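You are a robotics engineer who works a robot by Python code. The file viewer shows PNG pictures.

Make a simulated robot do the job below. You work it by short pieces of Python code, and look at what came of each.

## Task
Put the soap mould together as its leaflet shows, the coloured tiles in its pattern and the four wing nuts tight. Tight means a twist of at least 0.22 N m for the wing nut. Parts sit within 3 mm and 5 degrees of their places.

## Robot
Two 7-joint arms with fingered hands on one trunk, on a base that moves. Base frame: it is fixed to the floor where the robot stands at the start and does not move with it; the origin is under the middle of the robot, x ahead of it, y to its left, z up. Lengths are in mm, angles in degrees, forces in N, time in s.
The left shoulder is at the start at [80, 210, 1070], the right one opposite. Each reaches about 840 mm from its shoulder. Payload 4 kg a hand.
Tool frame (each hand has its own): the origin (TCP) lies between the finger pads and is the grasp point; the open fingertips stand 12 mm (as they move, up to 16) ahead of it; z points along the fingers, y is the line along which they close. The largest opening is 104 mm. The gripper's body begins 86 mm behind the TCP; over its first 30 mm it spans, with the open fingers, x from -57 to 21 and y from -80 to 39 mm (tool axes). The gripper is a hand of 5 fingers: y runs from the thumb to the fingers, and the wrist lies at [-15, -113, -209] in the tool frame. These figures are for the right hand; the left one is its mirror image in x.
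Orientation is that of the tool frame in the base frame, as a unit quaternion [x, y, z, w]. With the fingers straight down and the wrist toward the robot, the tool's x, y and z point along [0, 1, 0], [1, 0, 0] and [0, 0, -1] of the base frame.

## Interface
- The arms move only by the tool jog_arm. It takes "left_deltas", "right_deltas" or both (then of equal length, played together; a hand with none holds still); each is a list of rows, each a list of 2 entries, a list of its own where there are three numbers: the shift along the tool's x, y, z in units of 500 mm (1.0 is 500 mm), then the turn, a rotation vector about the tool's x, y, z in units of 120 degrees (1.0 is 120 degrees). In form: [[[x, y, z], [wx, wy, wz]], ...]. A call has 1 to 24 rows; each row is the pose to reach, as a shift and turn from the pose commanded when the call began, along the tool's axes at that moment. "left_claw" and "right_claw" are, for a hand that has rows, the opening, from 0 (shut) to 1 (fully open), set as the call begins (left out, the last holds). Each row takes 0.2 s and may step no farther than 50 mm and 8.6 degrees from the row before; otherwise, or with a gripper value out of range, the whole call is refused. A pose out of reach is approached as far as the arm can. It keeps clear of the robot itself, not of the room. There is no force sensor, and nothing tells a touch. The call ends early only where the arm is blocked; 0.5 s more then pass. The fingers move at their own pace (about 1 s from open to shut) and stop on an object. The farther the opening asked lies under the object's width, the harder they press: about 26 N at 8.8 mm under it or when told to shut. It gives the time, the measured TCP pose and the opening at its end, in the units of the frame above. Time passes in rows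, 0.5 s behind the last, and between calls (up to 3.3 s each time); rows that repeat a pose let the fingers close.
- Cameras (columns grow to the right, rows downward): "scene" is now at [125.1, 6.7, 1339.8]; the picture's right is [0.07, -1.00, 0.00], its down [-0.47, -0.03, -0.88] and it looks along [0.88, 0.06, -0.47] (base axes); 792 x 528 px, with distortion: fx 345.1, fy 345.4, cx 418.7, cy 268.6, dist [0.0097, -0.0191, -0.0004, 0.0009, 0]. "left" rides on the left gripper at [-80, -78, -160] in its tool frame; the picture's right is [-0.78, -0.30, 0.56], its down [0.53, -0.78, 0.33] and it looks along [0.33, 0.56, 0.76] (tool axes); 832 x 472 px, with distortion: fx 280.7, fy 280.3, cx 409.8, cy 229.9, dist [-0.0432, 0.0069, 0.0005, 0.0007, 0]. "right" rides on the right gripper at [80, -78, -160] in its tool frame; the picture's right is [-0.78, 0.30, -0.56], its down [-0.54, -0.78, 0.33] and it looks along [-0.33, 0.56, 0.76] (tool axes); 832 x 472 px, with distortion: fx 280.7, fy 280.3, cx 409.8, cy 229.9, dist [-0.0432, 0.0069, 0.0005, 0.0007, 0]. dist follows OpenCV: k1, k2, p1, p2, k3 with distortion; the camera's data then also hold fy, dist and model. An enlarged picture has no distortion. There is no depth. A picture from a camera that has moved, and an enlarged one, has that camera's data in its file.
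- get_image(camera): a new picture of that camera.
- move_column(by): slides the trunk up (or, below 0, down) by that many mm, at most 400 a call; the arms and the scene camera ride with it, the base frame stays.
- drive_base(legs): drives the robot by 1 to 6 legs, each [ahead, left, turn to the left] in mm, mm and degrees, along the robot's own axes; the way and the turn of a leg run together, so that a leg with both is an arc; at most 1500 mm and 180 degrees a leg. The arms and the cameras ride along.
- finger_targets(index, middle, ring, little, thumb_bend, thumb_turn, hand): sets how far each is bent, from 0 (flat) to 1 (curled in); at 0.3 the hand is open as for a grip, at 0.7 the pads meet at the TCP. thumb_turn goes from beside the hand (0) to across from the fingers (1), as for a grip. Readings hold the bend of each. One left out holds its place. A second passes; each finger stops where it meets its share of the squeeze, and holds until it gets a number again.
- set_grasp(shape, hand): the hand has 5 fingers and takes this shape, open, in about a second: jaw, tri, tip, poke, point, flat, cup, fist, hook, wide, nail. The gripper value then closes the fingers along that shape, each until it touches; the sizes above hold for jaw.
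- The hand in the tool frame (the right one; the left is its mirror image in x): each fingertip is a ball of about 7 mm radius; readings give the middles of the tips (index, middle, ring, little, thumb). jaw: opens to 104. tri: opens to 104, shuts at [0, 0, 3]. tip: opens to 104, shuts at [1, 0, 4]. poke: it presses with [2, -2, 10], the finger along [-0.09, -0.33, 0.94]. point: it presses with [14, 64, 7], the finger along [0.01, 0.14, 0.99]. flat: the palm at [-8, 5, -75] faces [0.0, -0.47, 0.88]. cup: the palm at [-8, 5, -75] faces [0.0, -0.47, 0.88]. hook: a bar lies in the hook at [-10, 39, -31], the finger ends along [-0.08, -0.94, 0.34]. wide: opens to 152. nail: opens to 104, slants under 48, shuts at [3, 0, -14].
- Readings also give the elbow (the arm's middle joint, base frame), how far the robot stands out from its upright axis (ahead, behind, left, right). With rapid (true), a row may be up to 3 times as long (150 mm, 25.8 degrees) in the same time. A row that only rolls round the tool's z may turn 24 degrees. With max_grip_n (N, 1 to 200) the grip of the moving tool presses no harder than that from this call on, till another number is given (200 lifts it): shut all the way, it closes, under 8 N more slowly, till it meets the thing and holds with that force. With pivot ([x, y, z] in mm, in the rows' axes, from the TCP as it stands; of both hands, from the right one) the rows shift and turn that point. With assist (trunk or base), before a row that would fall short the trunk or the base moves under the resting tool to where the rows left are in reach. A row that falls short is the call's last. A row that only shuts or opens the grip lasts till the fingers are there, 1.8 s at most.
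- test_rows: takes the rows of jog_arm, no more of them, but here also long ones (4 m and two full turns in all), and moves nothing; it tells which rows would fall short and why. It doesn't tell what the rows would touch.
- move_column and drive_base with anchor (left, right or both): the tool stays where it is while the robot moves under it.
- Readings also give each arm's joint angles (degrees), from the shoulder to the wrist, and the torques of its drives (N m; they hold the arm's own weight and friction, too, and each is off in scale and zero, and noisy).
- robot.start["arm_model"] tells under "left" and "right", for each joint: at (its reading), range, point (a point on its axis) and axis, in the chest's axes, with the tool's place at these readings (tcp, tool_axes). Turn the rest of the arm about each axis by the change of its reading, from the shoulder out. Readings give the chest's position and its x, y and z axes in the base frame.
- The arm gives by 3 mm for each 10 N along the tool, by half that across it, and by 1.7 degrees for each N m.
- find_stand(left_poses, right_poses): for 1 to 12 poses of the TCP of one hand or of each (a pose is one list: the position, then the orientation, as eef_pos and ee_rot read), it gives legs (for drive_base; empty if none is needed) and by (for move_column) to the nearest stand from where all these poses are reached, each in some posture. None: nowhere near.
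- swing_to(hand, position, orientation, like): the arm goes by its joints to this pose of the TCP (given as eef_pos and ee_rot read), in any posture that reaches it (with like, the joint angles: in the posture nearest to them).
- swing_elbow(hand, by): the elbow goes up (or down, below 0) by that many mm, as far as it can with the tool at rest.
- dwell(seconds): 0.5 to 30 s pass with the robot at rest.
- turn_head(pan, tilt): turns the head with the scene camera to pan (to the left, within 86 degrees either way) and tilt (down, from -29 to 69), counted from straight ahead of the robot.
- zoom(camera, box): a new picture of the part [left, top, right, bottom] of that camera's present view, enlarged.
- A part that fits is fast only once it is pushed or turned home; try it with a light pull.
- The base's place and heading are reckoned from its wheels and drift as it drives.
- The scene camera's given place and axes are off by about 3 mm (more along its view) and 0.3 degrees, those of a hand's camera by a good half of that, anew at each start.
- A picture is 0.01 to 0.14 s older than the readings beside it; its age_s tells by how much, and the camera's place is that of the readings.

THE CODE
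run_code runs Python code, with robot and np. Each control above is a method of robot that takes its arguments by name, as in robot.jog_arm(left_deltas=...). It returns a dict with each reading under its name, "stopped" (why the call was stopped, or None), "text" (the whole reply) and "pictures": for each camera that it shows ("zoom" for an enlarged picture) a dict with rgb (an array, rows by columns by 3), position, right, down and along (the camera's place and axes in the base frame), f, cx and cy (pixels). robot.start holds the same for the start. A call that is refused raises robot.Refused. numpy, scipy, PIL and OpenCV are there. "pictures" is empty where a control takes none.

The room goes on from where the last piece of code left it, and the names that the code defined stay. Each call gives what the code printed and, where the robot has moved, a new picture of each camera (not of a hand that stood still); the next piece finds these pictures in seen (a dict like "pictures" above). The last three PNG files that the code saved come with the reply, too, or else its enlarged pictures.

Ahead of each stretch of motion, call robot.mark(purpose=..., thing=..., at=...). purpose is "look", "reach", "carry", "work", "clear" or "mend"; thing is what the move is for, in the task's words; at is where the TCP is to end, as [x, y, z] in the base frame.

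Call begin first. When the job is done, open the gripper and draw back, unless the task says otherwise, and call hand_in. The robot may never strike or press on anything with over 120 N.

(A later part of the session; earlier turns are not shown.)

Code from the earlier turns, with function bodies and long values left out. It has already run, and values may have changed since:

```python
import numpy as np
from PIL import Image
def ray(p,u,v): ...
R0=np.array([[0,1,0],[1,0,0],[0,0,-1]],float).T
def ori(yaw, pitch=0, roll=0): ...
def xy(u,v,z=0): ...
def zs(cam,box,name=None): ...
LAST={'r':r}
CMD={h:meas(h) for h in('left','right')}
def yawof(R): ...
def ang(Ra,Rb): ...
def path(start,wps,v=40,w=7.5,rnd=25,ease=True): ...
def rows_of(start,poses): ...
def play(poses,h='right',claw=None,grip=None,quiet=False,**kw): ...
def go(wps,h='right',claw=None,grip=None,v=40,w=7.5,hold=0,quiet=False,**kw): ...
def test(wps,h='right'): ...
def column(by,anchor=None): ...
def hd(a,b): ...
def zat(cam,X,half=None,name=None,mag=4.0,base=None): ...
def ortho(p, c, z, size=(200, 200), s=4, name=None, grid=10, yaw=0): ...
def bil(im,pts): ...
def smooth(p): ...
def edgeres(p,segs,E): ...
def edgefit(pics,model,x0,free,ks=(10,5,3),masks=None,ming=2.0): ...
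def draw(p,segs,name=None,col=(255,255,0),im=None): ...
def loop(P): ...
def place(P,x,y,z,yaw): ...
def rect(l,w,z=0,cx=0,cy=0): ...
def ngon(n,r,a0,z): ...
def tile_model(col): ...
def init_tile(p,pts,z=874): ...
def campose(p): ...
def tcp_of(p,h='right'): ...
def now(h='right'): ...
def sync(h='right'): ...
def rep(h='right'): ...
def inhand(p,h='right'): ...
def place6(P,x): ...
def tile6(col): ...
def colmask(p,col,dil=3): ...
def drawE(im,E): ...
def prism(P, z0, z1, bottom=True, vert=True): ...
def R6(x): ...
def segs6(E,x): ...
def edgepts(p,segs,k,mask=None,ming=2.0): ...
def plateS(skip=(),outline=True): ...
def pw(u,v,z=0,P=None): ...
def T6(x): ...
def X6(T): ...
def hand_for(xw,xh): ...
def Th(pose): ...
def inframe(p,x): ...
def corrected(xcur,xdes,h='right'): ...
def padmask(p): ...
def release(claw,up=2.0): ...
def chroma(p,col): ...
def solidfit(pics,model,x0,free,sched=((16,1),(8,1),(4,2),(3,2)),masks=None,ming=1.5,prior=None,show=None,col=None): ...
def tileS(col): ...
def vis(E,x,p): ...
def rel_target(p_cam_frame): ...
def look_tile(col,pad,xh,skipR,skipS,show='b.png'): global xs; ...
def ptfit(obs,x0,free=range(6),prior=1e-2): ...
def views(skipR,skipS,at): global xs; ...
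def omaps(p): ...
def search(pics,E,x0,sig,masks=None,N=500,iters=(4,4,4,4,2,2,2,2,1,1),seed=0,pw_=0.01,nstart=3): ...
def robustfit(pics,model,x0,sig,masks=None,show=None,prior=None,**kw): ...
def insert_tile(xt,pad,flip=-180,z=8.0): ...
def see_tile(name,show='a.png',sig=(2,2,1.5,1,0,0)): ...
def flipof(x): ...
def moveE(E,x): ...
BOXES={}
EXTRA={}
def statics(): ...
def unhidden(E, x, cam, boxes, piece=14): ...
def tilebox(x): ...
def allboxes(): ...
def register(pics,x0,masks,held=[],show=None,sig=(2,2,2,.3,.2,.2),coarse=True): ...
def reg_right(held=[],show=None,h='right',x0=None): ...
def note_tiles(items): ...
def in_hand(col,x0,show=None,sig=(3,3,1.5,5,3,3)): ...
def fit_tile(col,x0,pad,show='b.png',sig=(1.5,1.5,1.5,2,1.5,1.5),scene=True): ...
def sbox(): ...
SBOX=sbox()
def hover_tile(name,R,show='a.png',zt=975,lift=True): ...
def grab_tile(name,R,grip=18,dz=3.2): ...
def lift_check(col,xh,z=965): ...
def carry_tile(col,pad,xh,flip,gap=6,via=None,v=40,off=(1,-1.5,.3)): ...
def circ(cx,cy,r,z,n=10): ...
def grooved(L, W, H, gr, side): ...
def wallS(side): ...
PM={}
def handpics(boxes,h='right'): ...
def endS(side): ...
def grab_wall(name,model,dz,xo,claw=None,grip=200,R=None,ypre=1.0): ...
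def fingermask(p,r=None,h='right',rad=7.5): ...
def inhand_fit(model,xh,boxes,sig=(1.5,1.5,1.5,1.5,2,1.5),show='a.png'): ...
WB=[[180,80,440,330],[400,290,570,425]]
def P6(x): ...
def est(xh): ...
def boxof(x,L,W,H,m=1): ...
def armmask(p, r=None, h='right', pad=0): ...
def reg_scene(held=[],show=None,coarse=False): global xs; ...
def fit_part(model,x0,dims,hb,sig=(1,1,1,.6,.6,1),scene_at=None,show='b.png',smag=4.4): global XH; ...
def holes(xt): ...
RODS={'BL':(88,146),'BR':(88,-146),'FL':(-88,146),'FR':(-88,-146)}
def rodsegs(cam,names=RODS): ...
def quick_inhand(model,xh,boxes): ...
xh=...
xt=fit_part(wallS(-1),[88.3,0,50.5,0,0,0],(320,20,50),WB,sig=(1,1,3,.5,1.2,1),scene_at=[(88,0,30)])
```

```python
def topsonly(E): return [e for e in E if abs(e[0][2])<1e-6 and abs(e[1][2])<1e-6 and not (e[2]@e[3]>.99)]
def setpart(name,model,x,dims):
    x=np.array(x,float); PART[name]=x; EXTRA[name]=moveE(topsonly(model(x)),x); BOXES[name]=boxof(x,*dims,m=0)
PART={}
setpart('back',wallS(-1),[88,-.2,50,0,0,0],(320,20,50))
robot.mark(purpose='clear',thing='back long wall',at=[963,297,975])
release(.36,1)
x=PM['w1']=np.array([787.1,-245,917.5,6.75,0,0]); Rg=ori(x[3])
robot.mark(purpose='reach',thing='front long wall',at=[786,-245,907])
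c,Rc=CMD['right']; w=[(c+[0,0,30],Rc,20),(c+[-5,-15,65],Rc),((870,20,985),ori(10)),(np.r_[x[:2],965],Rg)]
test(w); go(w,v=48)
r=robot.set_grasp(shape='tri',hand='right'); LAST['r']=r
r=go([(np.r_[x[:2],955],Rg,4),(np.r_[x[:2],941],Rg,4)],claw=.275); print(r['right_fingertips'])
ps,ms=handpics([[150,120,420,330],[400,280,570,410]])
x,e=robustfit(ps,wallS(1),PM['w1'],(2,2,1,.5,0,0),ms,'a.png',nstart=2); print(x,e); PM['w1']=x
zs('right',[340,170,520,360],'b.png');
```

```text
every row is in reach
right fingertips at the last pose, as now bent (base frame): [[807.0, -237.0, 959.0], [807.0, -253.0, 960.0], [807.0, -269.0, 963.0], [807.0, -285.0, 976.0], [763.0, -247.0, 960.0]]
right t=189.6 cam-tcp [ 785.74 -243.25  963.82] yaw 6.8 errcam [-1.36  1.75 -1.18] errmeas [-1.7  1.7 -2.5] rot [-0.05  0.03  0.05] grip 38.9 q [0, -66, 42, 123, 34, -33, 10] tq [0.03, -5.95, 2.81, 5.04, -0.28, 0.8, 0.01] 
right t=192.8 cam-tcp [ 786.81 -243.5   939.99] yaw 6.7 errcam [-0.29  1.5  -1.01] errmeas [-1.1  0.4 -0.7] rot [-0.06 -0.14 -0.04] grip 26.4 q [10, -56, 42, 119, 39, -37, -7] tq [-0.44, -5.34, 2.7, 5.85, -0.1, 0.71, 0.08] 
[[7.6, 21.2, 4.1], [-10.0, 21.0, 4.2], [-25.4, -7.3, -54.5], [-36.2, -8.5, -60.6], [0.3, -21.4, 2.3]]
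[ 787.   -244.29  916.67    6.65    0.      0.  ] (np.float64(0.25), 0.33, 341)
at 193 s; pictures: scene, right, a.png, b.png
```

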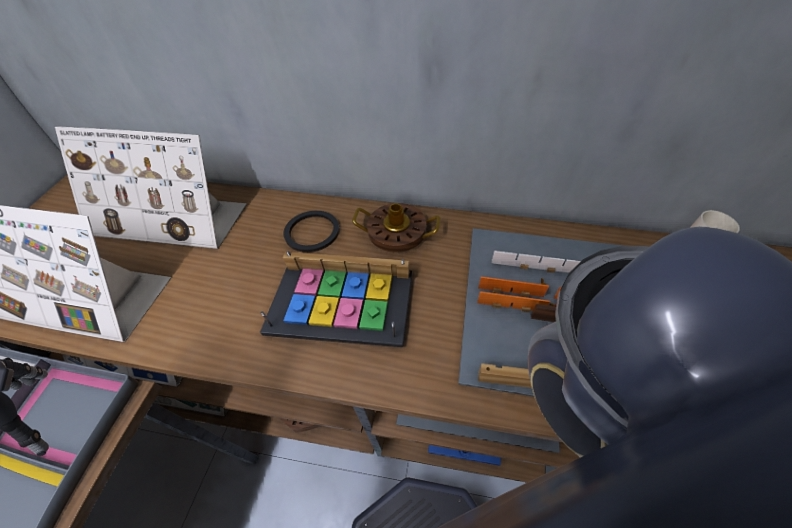

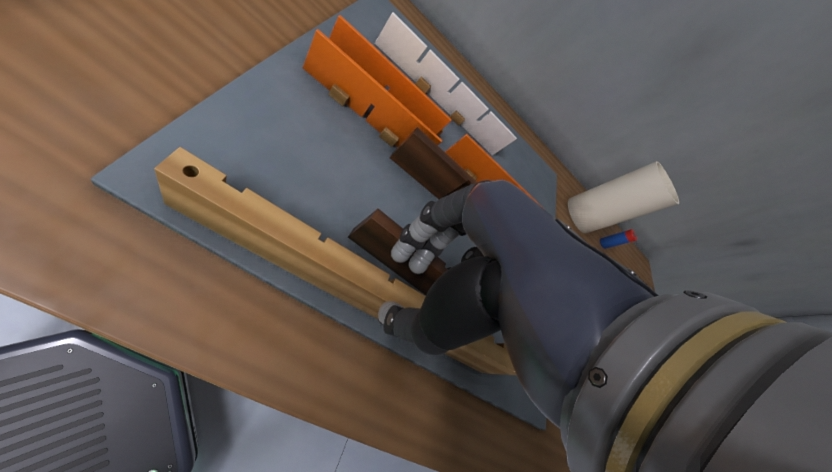

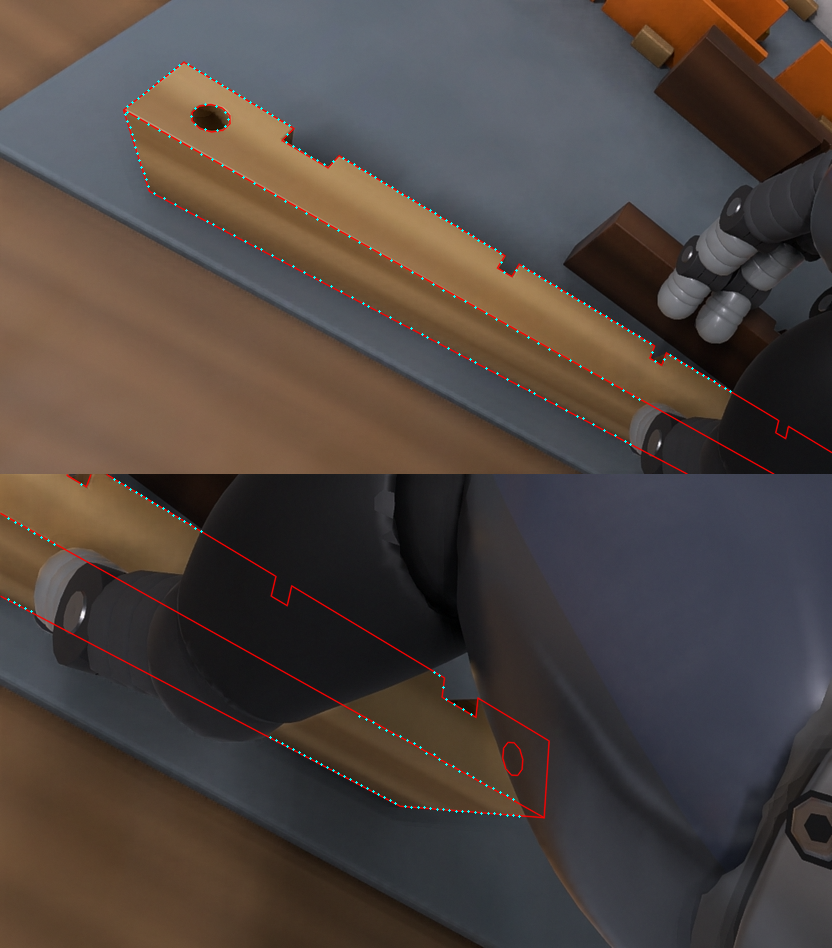

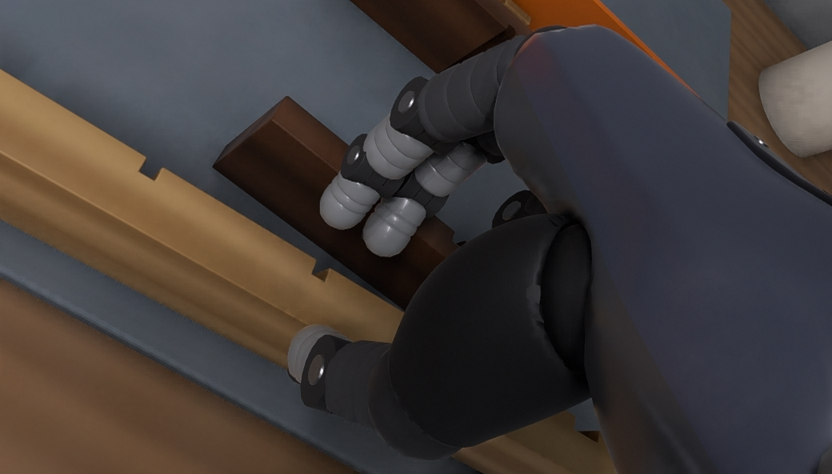

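```python
q=inhand(zs('right',[340,170,520,360]))
def onplane_tool(q,u,v,x):
    o,d=ray(q,u,v); X=o+d*(x-o[1])/d[1]; return R0.T@X
print('DIP',onplane_tool(q,357,155,15),'PIP',onplane_tool(q,406,102,16),'thumb IP',onplane_tool(q,316,372,8))
xh=grab_wall('w1',wallS(1),10,0.6,grip=14,ypre=-1.0)
robot.mark(purpose='carry',thing='front long wall',at=[790,260,919])
c,Rc=CMD['right']; w=[(c+[0,0,8],Rc,6),(c+[-3,10,90],Rc,30)]; test(w)
r=go(w); print(r['right_fingertips'])
WB1=[[150,90,430,330],[400,290,570,425]]
xh=inhand_fit(wallS(1),xh,WB1,sig=(1.5,1.5,1.5,3,3,3))
```

```text
DIP [15.   29.06 -8.28] PIP [ 16.    38.08 -28.82] thumb IP [  8.   -33.07 -15.29]
right t=194.4 cam-tcp [ 786.23 -243.76  907.5 ] yaw 6.7 errcam [-0.    1.55 -0.18] errmeas [-1.53  0.51 -0.28] rot [-0.13 -0.1   0.02] grip 26.6 q [10, -54, 38, 113, 37, -33, -8] tq [-0.48, -5.1, 2.8, 6.03, -0.02, 0.63, 0.09] 
right t=195.7 cam-tcp [ 785.6  -244.12  906.45] yaw 6.9 errcam [-0.62  1.19 -1.23] errmeas [-0.63  0.61 -1.28] rot [-0.11 -0.07  0.21] grip 14.8 q [10, -54, 38, 113, 37, -33, -8] tq [-0.32, -4.85, 2.75, 6.01, -0.03, 0.84, 0.03] 
[[6.8, 14.9, 4.5], [-9.1, 15.0, 3.9], [-25.4, -6.4, -60.6], [-36.0, -6.9, -67.2], [0.1, -15.3, 3.1]] [ 0.72 -0.64  9.16 -0.02  0.14  0.08]
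every row is in reach
right fingertips at the last pose, as now bent (base frame): [[796.0, -225.0, 993.0], [798.0, -242.0, 993.0], [778.0, -260.0, 1058.0], [780.0, -271.0, 1064.0], [767.0, -236.0, 994.0]]
right t=197.4 cam-tcp [ 784.75 -233.53  999.96] yaw 6.7 errcam [1.52 1.77 2.28] errmeas [1.07 0.91 0.12] rot [-0.12 -0.14  0.02] grip 14.8 q [14, -56, 48, 130, 42, -50, -8] tq [-0.53, -3.78, 3.05, 5.87, 0.06, 0.82, 0.1] 
[[8.9, 14.3, 3.9], [-7.5, 14.8, 4.2], [-25.9, -4.9, -65.2], [-37.2, -4.9, -69.4], [0.1, -15.3, 3.1]]
in hand [-0.19 -1.1  10.18  0.29 -0.26  0.06] (np.float64(0.18), 0.14, 269)
at 197 s; pictures: scene, right, a.png
```

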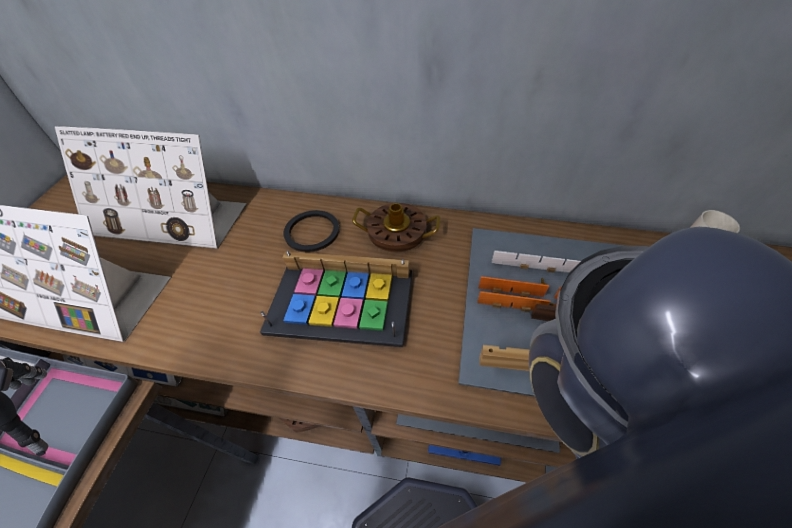

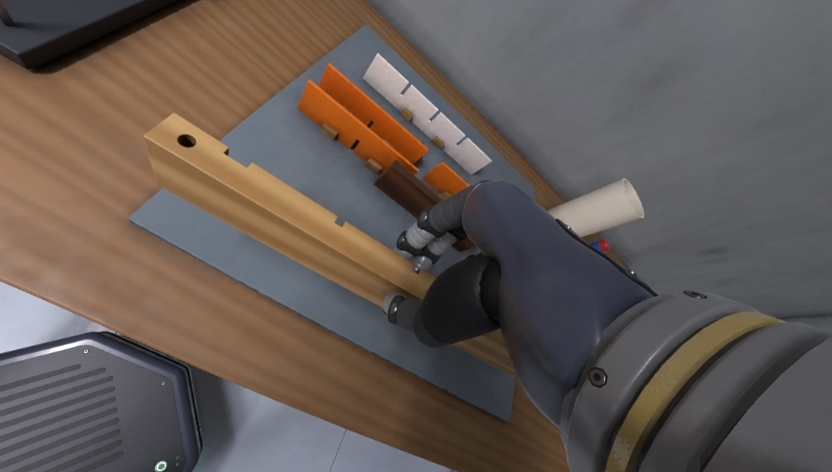

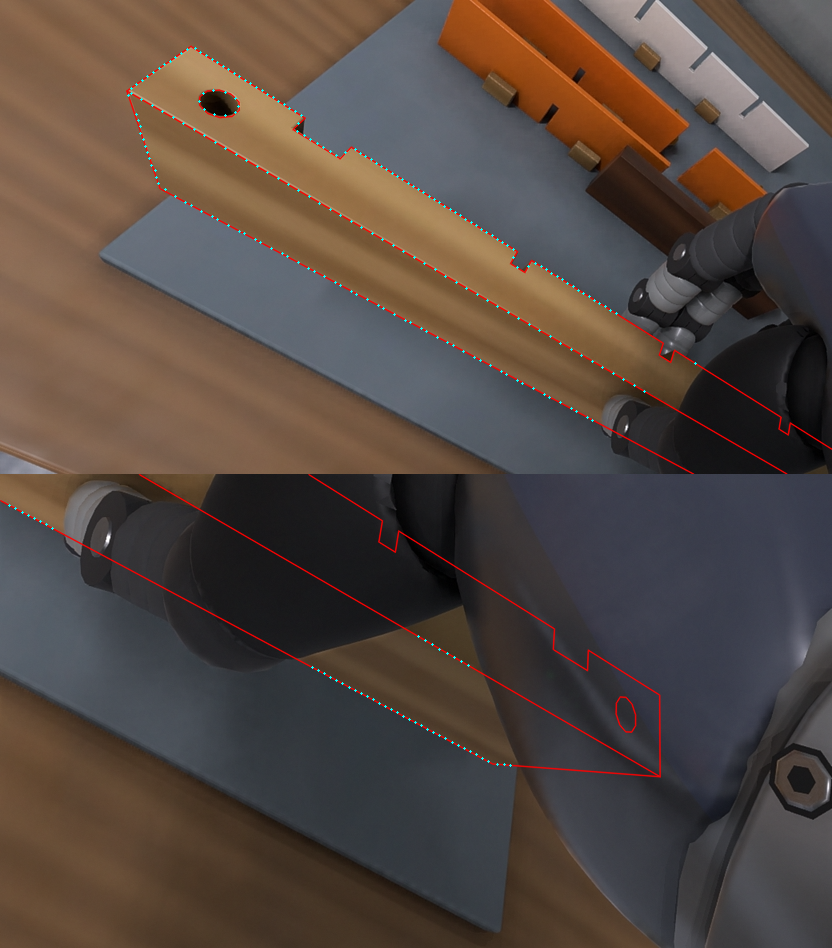

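```python
p,R=hand_for(P6([-88,0,118,0,0,0]),xh); p=p+[1,-1.5,0]
w=[((815,0,1000),ori(8)),(p+[1,-15,12],R),(p,R,15)]
test(w); r=go(w,v=36,w=5); print(r['right_fingertips'])
xh=inhand_fit(wallS(1),xh,WB1,sig=(1,1,1,1.5,1.5,1),show='c.png')
xt=fit_part(wallS(1),est(xh),(320,20,50),WB1,scene_at=[(-88,0,85)],smag=3.8); holes(xt)
```

```text
every row is in reach
right fingertips at the last pose, as now bent (base frame): [[804.0, 271.0, 982.0], [807.0, 254.0, 982.0], [789.0, 234.0, 1051.0], [791.0, 222.0, 1056.0], [776.0, 258.0, 983.0]]
right t=201.0 cam-tcp [790.8  260.29 986.11] yaw 8.4 errcam [-0.62  0.96 -0.52] errmeas [-1.62  1.17 -1.12] rot [0.02 0.12 0.15] grip 15.7 q [-9, 25, -25, 84, -25, -95, 69] tq [0.2, 11.81, 0.89, 6.73, -1.03, 0.43, 0.04] 
[[8.2, 15.5, 3.3], [-7.5, 14.8, 4.2], [-25.4, -4.2, -65.0], [-37.2, -4.9, -69.4], [1.1, -15.2, 3.1]]
in hand [-0.14 -1.16 10.19 -1.8   0.59  0.01] (np.float64(0.17), 0.11, 271)
R [878.42 271.89 877.9    8.37   0.03  -0.08] (0.24, 0.29, 270)
S [878.25 278.2  876.66   9.09   0.22  -0.72] (0.0, 0.23, 243)
part [-88.33   0.19 118.54  -1.74   0.8    0.17] (np.float64(0.12), 0.14, 277) | in hand [-0.14 -1.1  10.21 -1.81  0.55  0.02]
  hole bottom [-84.03 146.61  70.59]
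  hole bottom [ -92.89 -144.82   66.5 ]
at 201 s; pictures: scene, right, c.png, a.png, b.png
```

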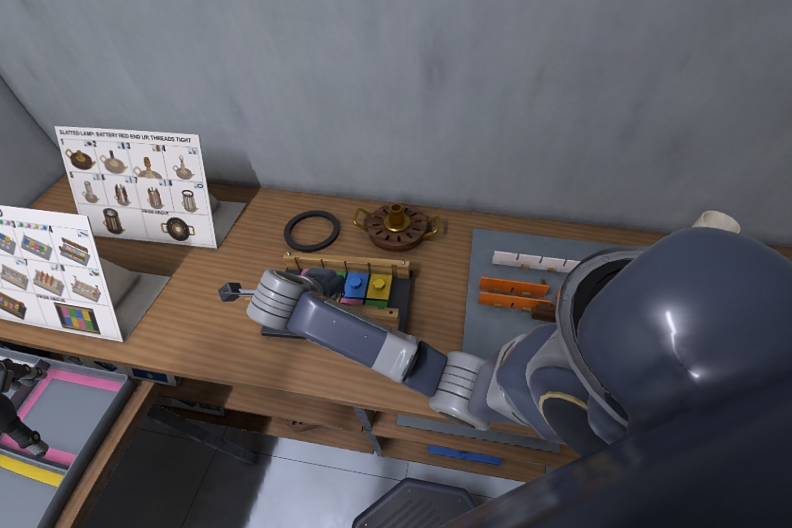

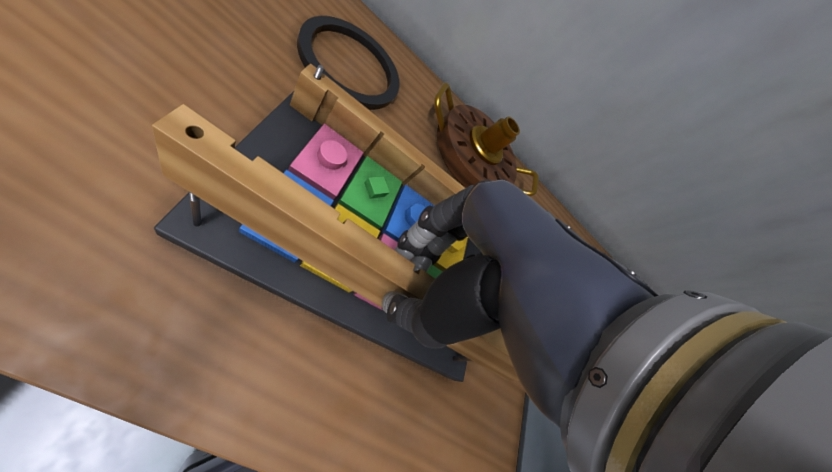

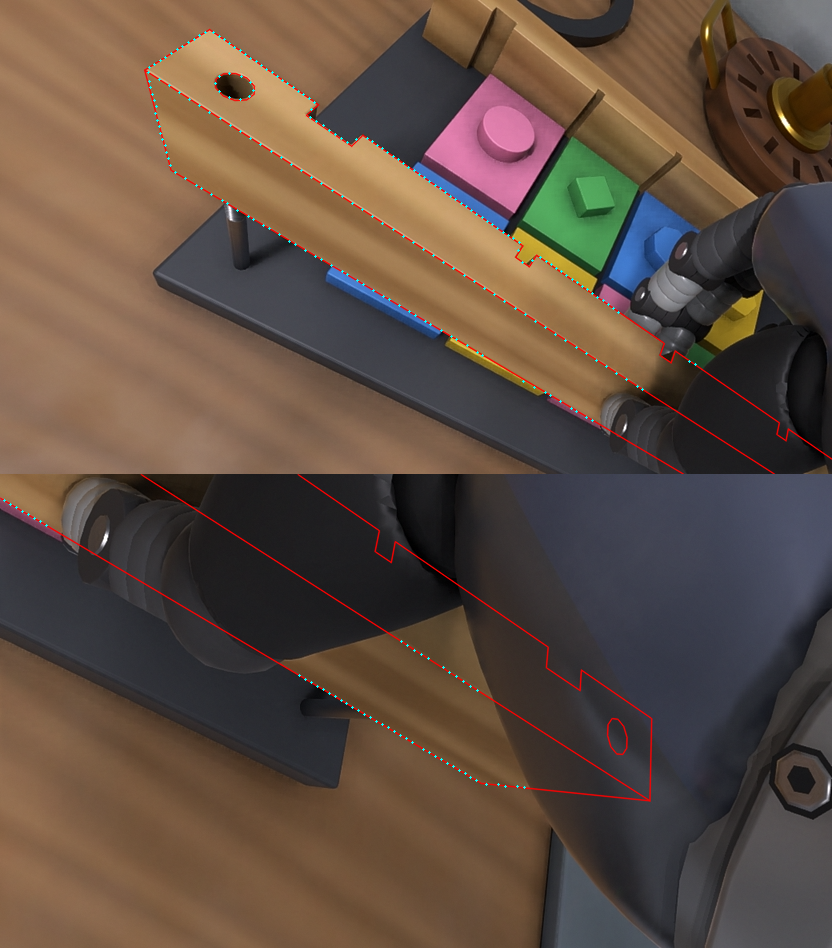

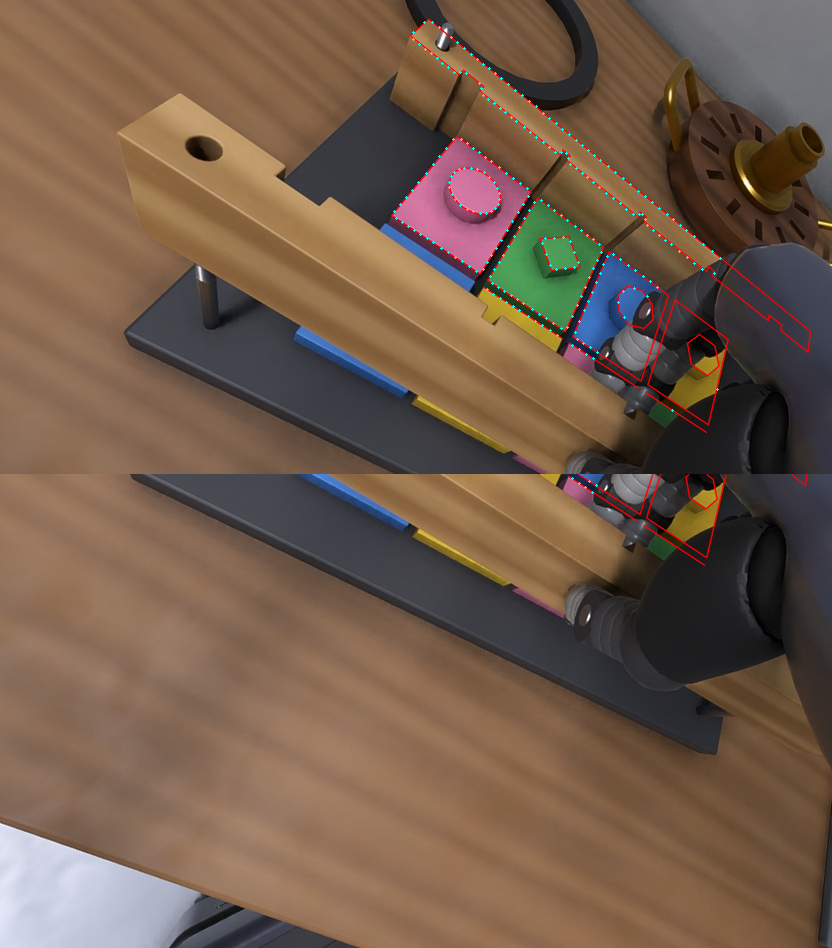

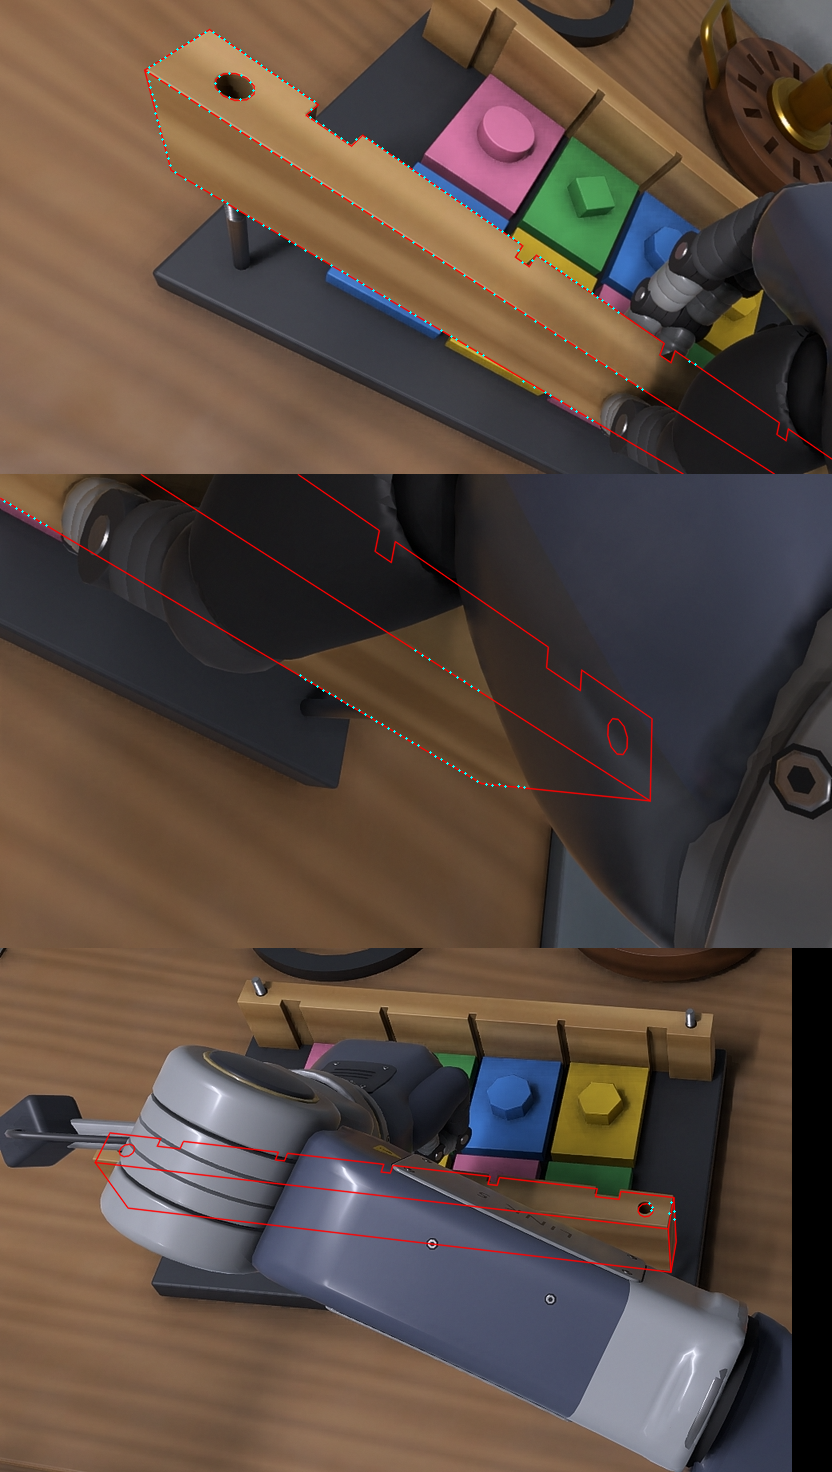

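```python
xs=np.array([876.25,277.2,880.25,8.9,0,-.37])
RODZ={'BL':50,'BR':50,'FL':0,'FR':0}
def rodE(cam):
    E=[]
    for n,z0 in RODZ.items():
        c=np.r_[RODS[n],0.]; d=(np.array(cam)-c)[:2]; d/=np.linalg.norm(d); t=np.r_[-d[1],d[0],0]*3.0; nn=np.r_[d,0]
        for s in(1,-1): E.append((c+s*t+[0,0,z0+1],c+s*t+[0,0,60.5],nn,nn))
    return E
def register(pics,x0,masks,held=[],show=None,sig=(2,2,2,.3,.2,.2),coarse=True,prior=[.01,.01,.01,.01,3,3]):
    cam=inframe(pics[0],x0)['position']; E=unhidden(statics(),np.zeros(6),cam,allboxes()+held,piece=25)+unhidden(rodE(cam),np.zeros(6),cam,allboxes()+held,piece=15)
    if coarse: x,sc=search(pics,E,x0,sig,masks,N=300,iters=(4,4,2,2,2,1),nstart=1)
    else: x,sc=x0,0
    x,e,n=solidfit(pics,lambda x:E,x,range(6),sched=((4,2),(3,2),(2.5,2)),masks=masks,prior=prior,show=show)
    return x,(float(sc),e,n)
def reg_scene(held=[],show=None,coarse=False):
    global xs
    P=zs('scene',SBOX); xs,e=register([P],xs,[armmask(P,pad=4)],held,show,coarse=coarse,prior=[3,3,10,20,30,30]); return xs,e
xr,e=reg_right([boxof(xt,320,20,50,1)],'a.png'); print(xr,e)
ims=[]
for b,n in [([130,170,270,250],'FL'),([400,325,540,405],'FR')]:
    P=inframe(zs('right',b),xr); ims.append(draw(P,rodsegs(P['position'],[n]),None,(0,255,0)))
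Image.fromarray(np.vstack(ims)).save('b.png')
xt=X6(np.linalg.inv(T6(xr))@Th(now())@T6(xh)); print(xt); holes(xt)
```

```text
[878.21 271.79 878.15   8.53   0.13  -0.11] (0.25, 0.29, 323)
[-88.06   0.66 118.3   -1.89   0.74   0.18]
  hole bottom [-83.39 147.02  70.19]
  hole bottom [ -93.01 -144.39   66.42]
at 201 s; pictures: a.png, b.png
```

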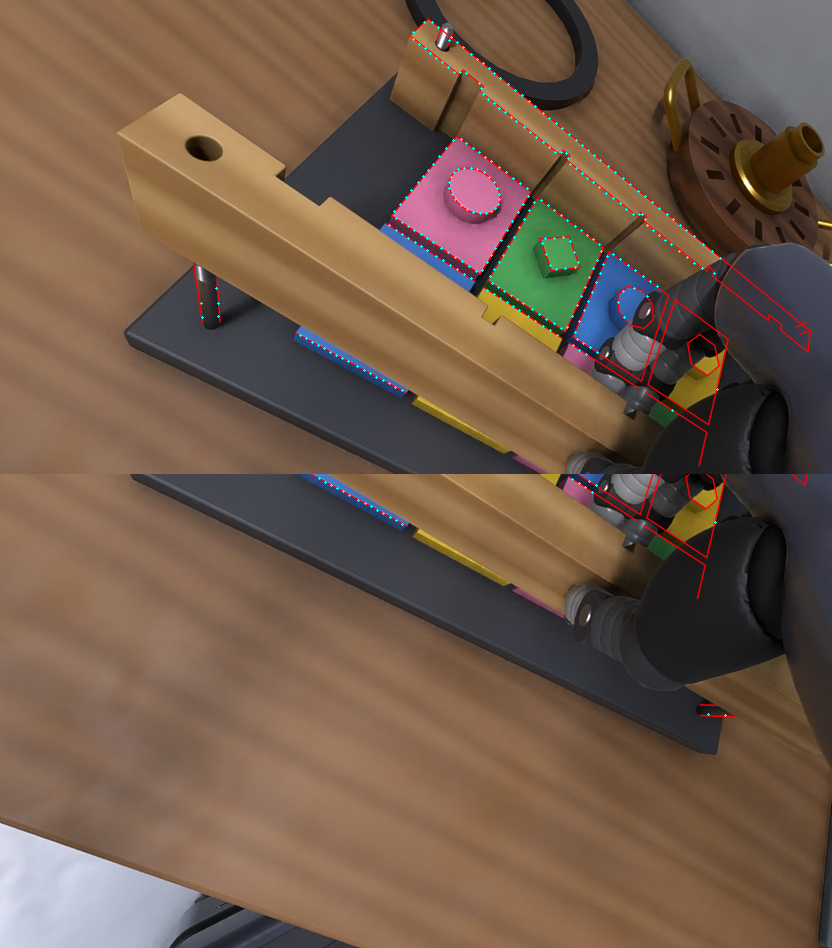

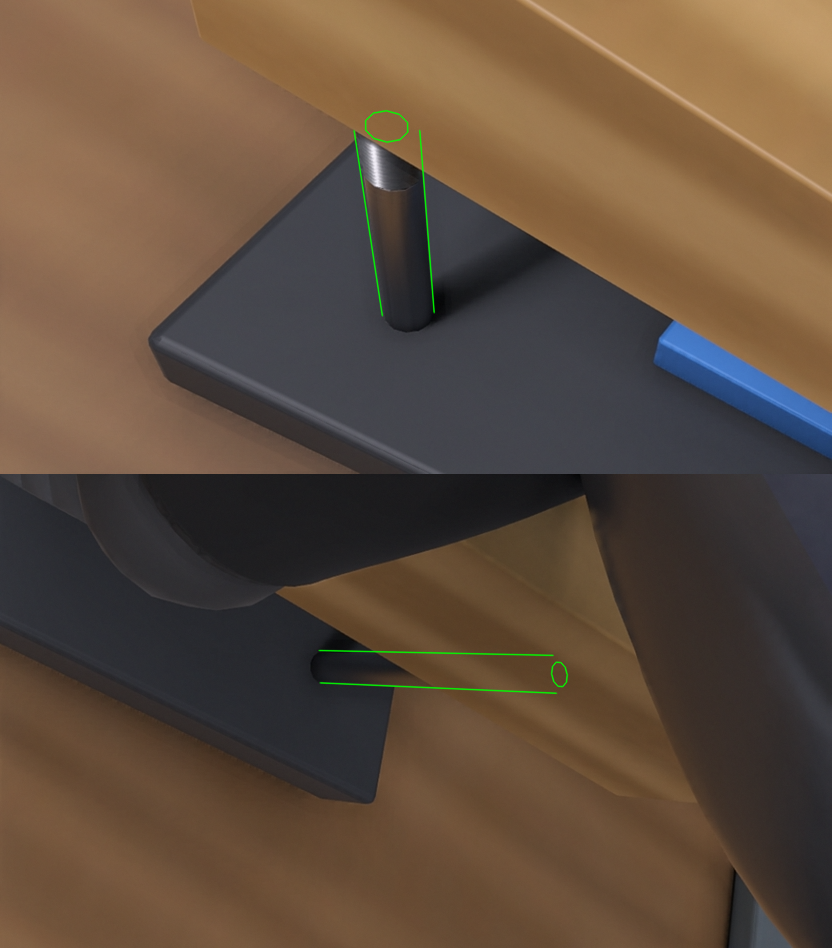

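```python
def fit_part(model,x0,dims,hb,sig=(1,1,1,.6,.6,1),scene_at=None,show='b.png',smag=4.4,m=1):
    held=[boxof(x0,*dims,m=m)]
    xr,e1=reg_right(held,'a.png'); ps,ms=handpics(hb); pics=[inframe(p,xr) for p in ps]
    print('R',xr,e1)
    if scene_at is not None:
        _,e2=reg_scene(held); print('S',xs,e2)
        for a in scene_at:
            P=zat('scene',xs[:3]+R6(xs)@np.array(a,float),mag=smag); ms.append(armmask(P)); pics.append(inframe(P,xs))
    xt,e=robustfit(pics,model,x0,sig,ms,show)
    global XH,XR; XR=xr; XH=X6(np.linalg.inv(Th(now()))@T6(xr)@T6(xt))
    print('part',xt,e,'| in hand',XH); return xt
r=go([corrected(xt,[-88,0,115.5,0,0,0])],v=3,w=1,grip=11,hold=2); print(r['right_fingertips'])
xt=fit_part(wallS(1),[-88,0,115.5,0,0,0],(320,20,50),WB1,sig=(1,1,1,1.5,.8,1)); holes(xt)
```

```text
right t=202.1 cam-tcp [790.77 260.59 982.62] yaw 10.3 errcam [-0.89  2.   -1.23] errmeas [-1.26 -0.19 -1.14] rot [ 0.11 -0.03  0.12] grip 15.6 q [-8, 24, -25, 84, -25, -94, 67] tq [-0.07, 12.8, 0.86, 6.41, -1.05, 0.37, 0.07] 
[[8.2, 15.5, 3.3], [-9.2, 15.3, 3.9], [-25.4, -4.2, -65.0], [-37.2, -4.9, -69.4], [-0.4, -15.0, 2.3]]
R [878.24 272.83 877.49   8.58   0.07  -0.16] (0.23, 0.32, 285)
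part [-88.36  -0.24 115.49   0.48  -0.85   0.17] (np.float64(0.17), 0.13, 265) | in hand [-0.37 -1.37 10.1  -1.24 -0.4   0.28]
  hole bottom [-89.73 144.79  63.33]
  hole bottom [ -87.27 -146.77   67.67]
at 202 s; pictures: scene, a.png, b.png
```

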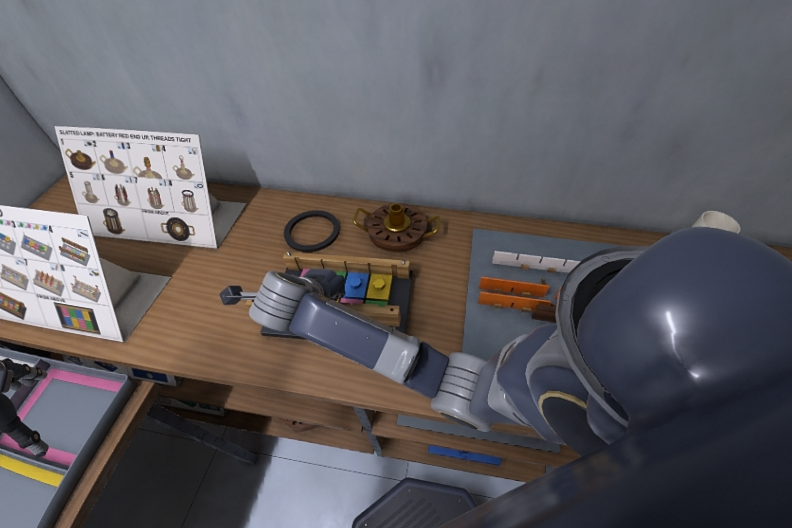

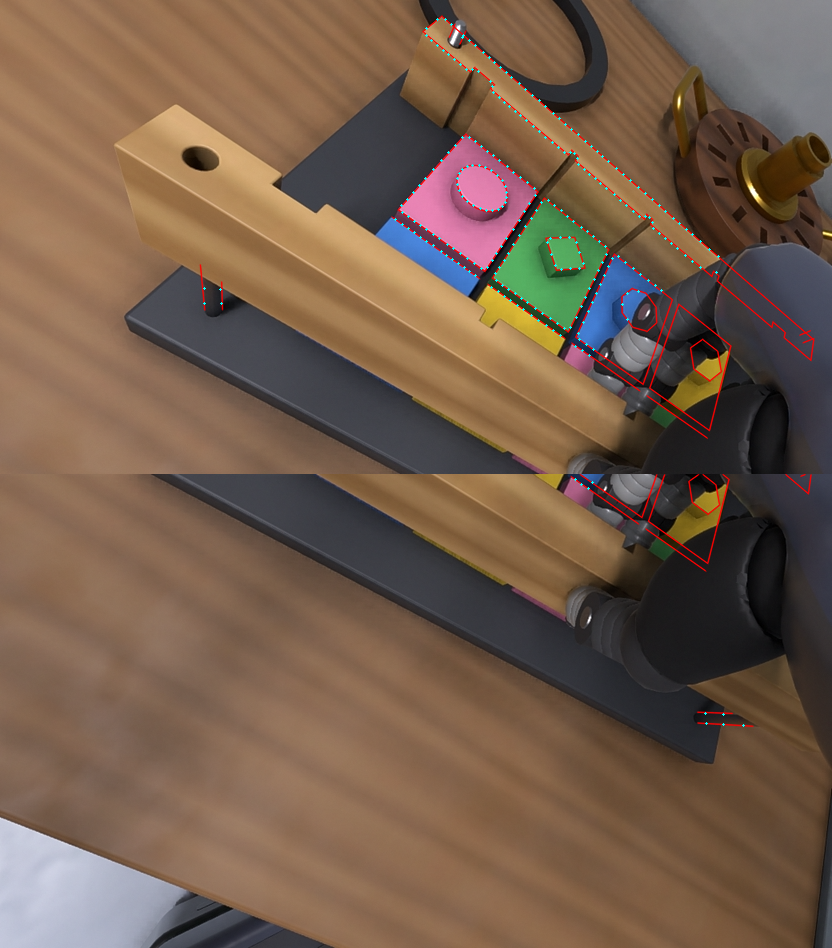

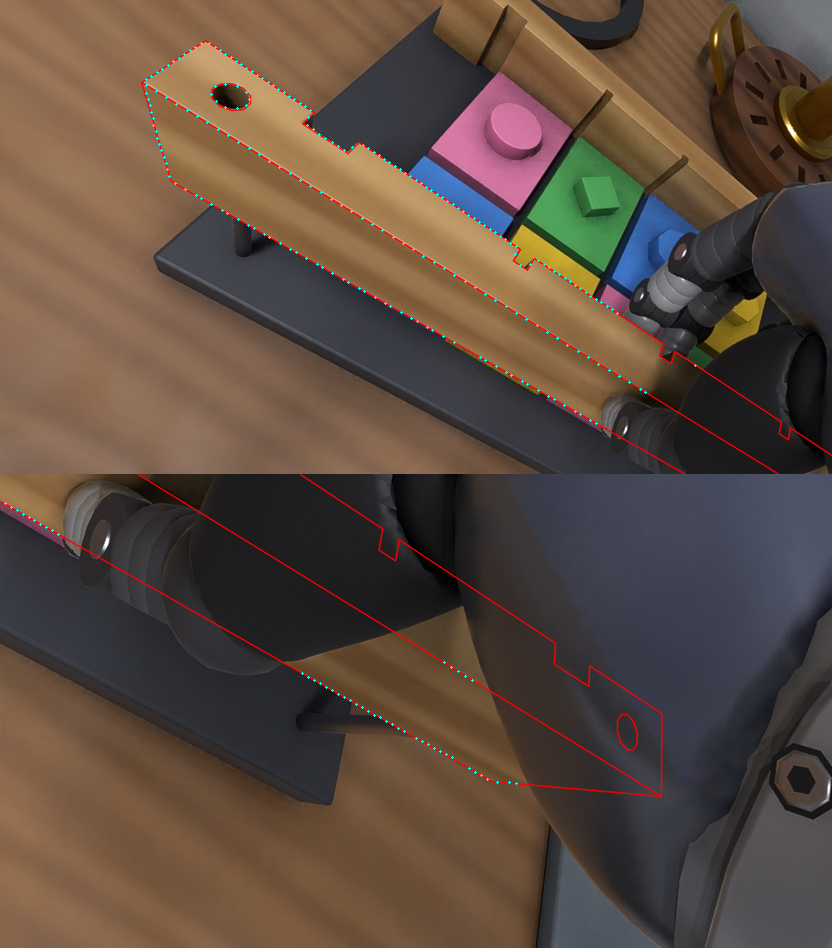

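```python
xh0=XH.copy()
r=go([corrected(xt,[-88,0,114.2,0,0,0])],v=3,w=1)
xt=fit_part(wallS(1),[-88,0,114.2,0,0,0],(320,20,50),WB1,sig=(1,1,1,1,.8,1)); holes(xt)
if abs(XH[3]-xh0[3])<.3:
    r=go([corrected(xt,[-88,0,min(xt[2],114),0,0,0]),corrected(xt,[-88,0,104,0,0,0])],v=4,w=1)
    xt=fit_part(wallS(1),[-88,0,104.3,0,0,0],(320,20,50),WB1,sig=(1,1,2,1,1.2,1)); holes(xt)
```

```text
right t=202.8 cam-tcp [790.9  260.62 982.34] yaw 9.9 errcam [-1.09  1.59 -0.2 ] errmeas [-1.38  0.57 -1.54] rot [ 0.04 -0.02  0.22] grip 15.6 q [-8, 24, -25, 85, -26, -93, 68] tq [0.12, 11.62, 0.93, 6.71, -0.94, 0.46, 0.03] 
R [877.9  272.45 877.71   8.52   0.09  -0.04] (0.23, 0.3, 286)
part [-87.84  -0.04 114.16   0.35   0.09   0.03] (np.float64(0.17), 0.17, 264) | in hand [-0.1  -1.35  9.48 -1.04 -0.23  0.42]
  hole bottom [-88.76 145.84  64.39]
  hole bottom [ -86.98 -145.76   63.93]
right t=203.9 cam-tcp [791.   261.27 972.24] yaw 9.4 errcam [-0.82  2.24 -0.14] errmeas [-0.93  1.58 -1.28] rot [0.11 0.03 0.06] grip 15.5 q [-9, 24, -25, 83, -26, -92, 69] tq [-0.01, 11.65, 0.63, 6.81, -1.07, 0.34, 0.05] 
R [877.64 272.7  877.95   8.57   0.13   0.03] (0.22, 0.34, 311)
part [-87.87   0.34 104.28  -0.11   0.05  -0.09] (np.float64(0.17), 0.12, 272) | in hand [-0.38 -1.42 10.05 -0.94 -0.21  0.36]
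  hole bottom [-87.52 146.18  54.41]
  hole bottom [ -88.06 -145.42   54.15]
at 204 s; pictures: scene, right, a.png, b.png
```

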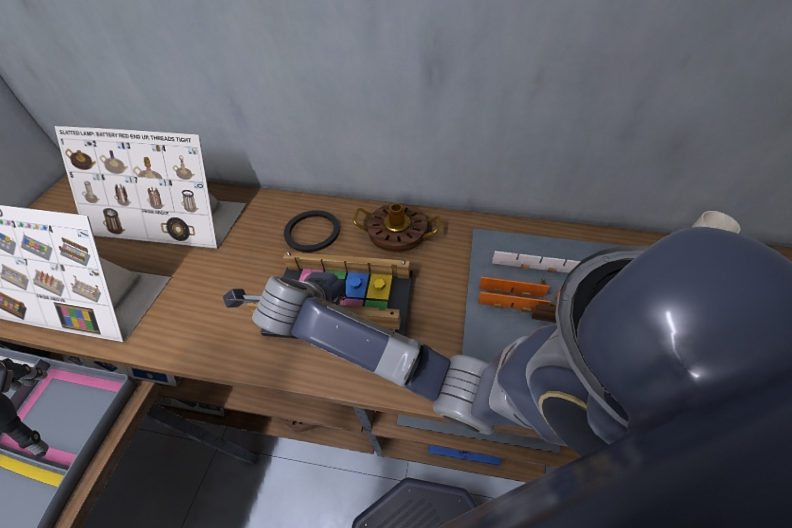

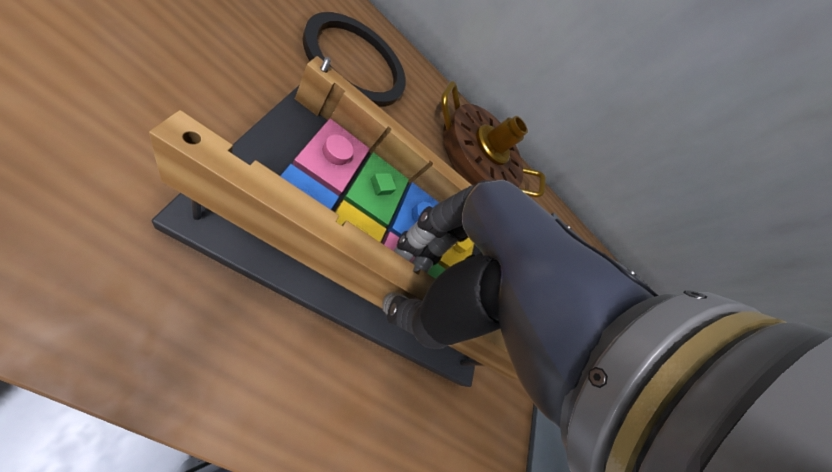

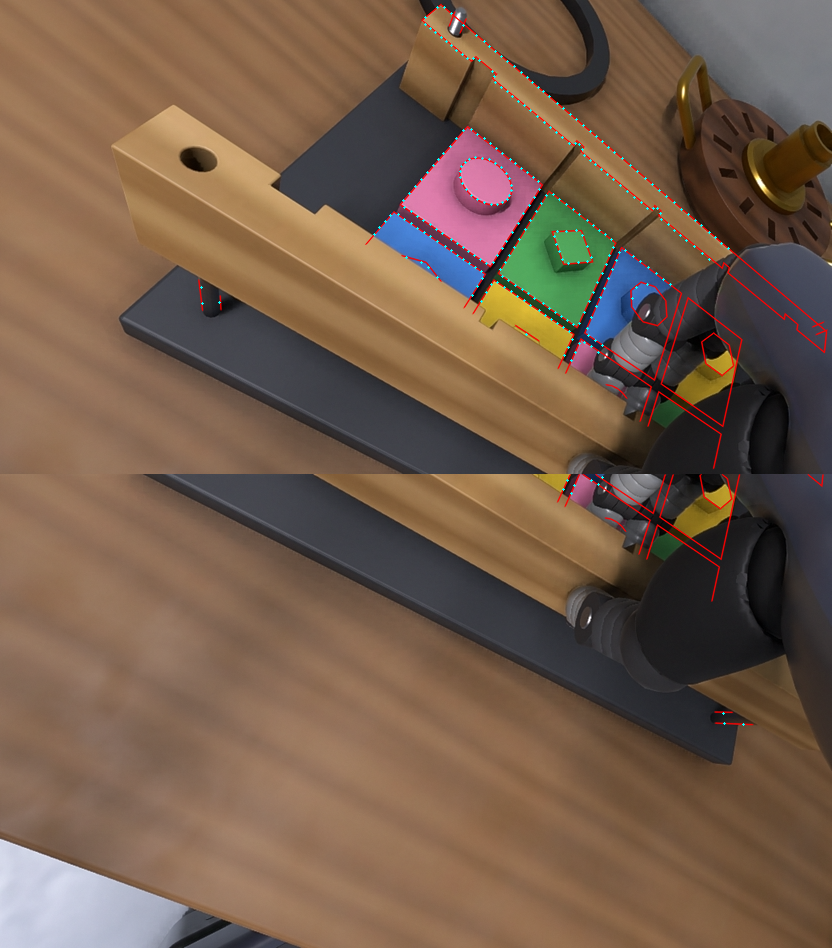

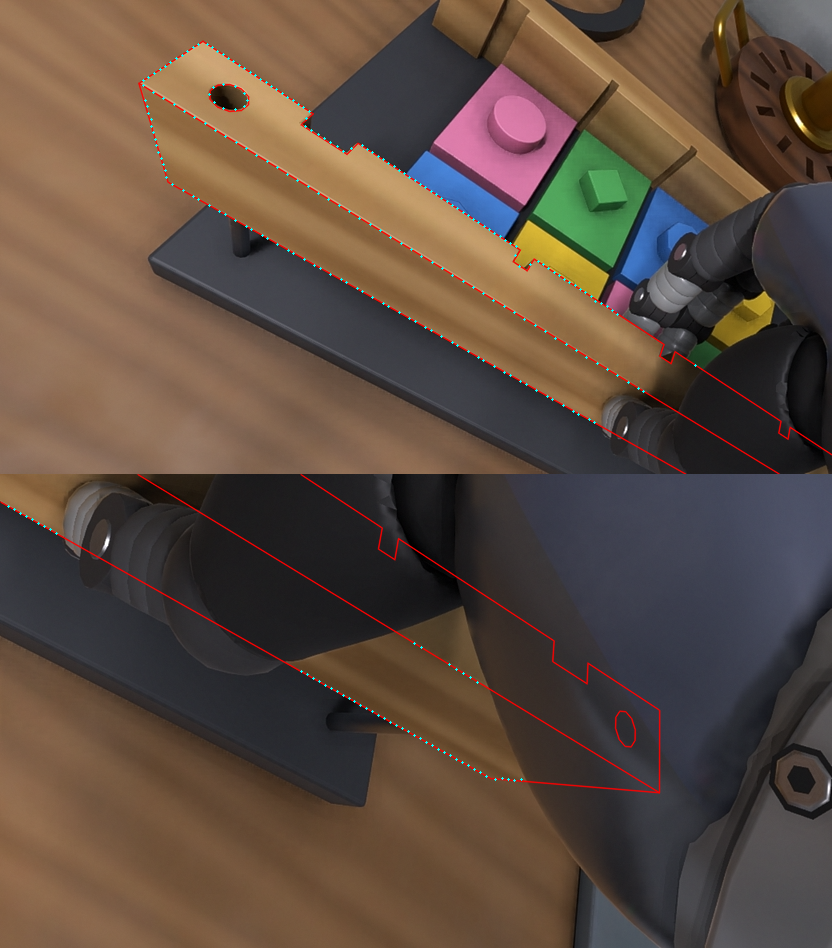

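```python
r=go([corrected(xt,[-88.3,0,62,0,0,0])+(10,),corrected(xt,[-88.3,0,48.5,0,0,0])+(5,)],v=6,w=1)
RODZ.update(FL=50,FR=50)
xt=fit_part(wallS(1),[-88.2,0,50.3,0,0,0],(320,20,50),WB1,sig=(1,1,3,.5,1.2,1)); holes(xt)
```

```text
right t=205.9 cam-tcp [790.31 261.77 918.82] yaw 9.4 errcam [-1.13  3.16  2.22] errmeas [-0.24  1.49  1.  ] rot [ 0.21 -0.12 -0.04] grip 15.3 q [-9, 21, -26, 76, -27, -83, 74] tq [-0.15, 10.89, 0.61, 5.57, -0.85, 0.31, 0.08] 
R [876.83 273.17 878.86   8.58   0.22   0.29] (0.19, 0.26, 368)
part [-88.32   0.2   49.55   0.08   0.02  -0.67] (np.float64(0.16), 0.1, 270) | in hand [-0.74 -1.54 10.07 -0.76 -0.17  0.11]
  hole bottom [-87.93 146.02  -0.4 ]
  hole bottom [ -87.54 -145.58   -0.5 ]
at 206 s; pictures: scene, right, a.png, b.png
```

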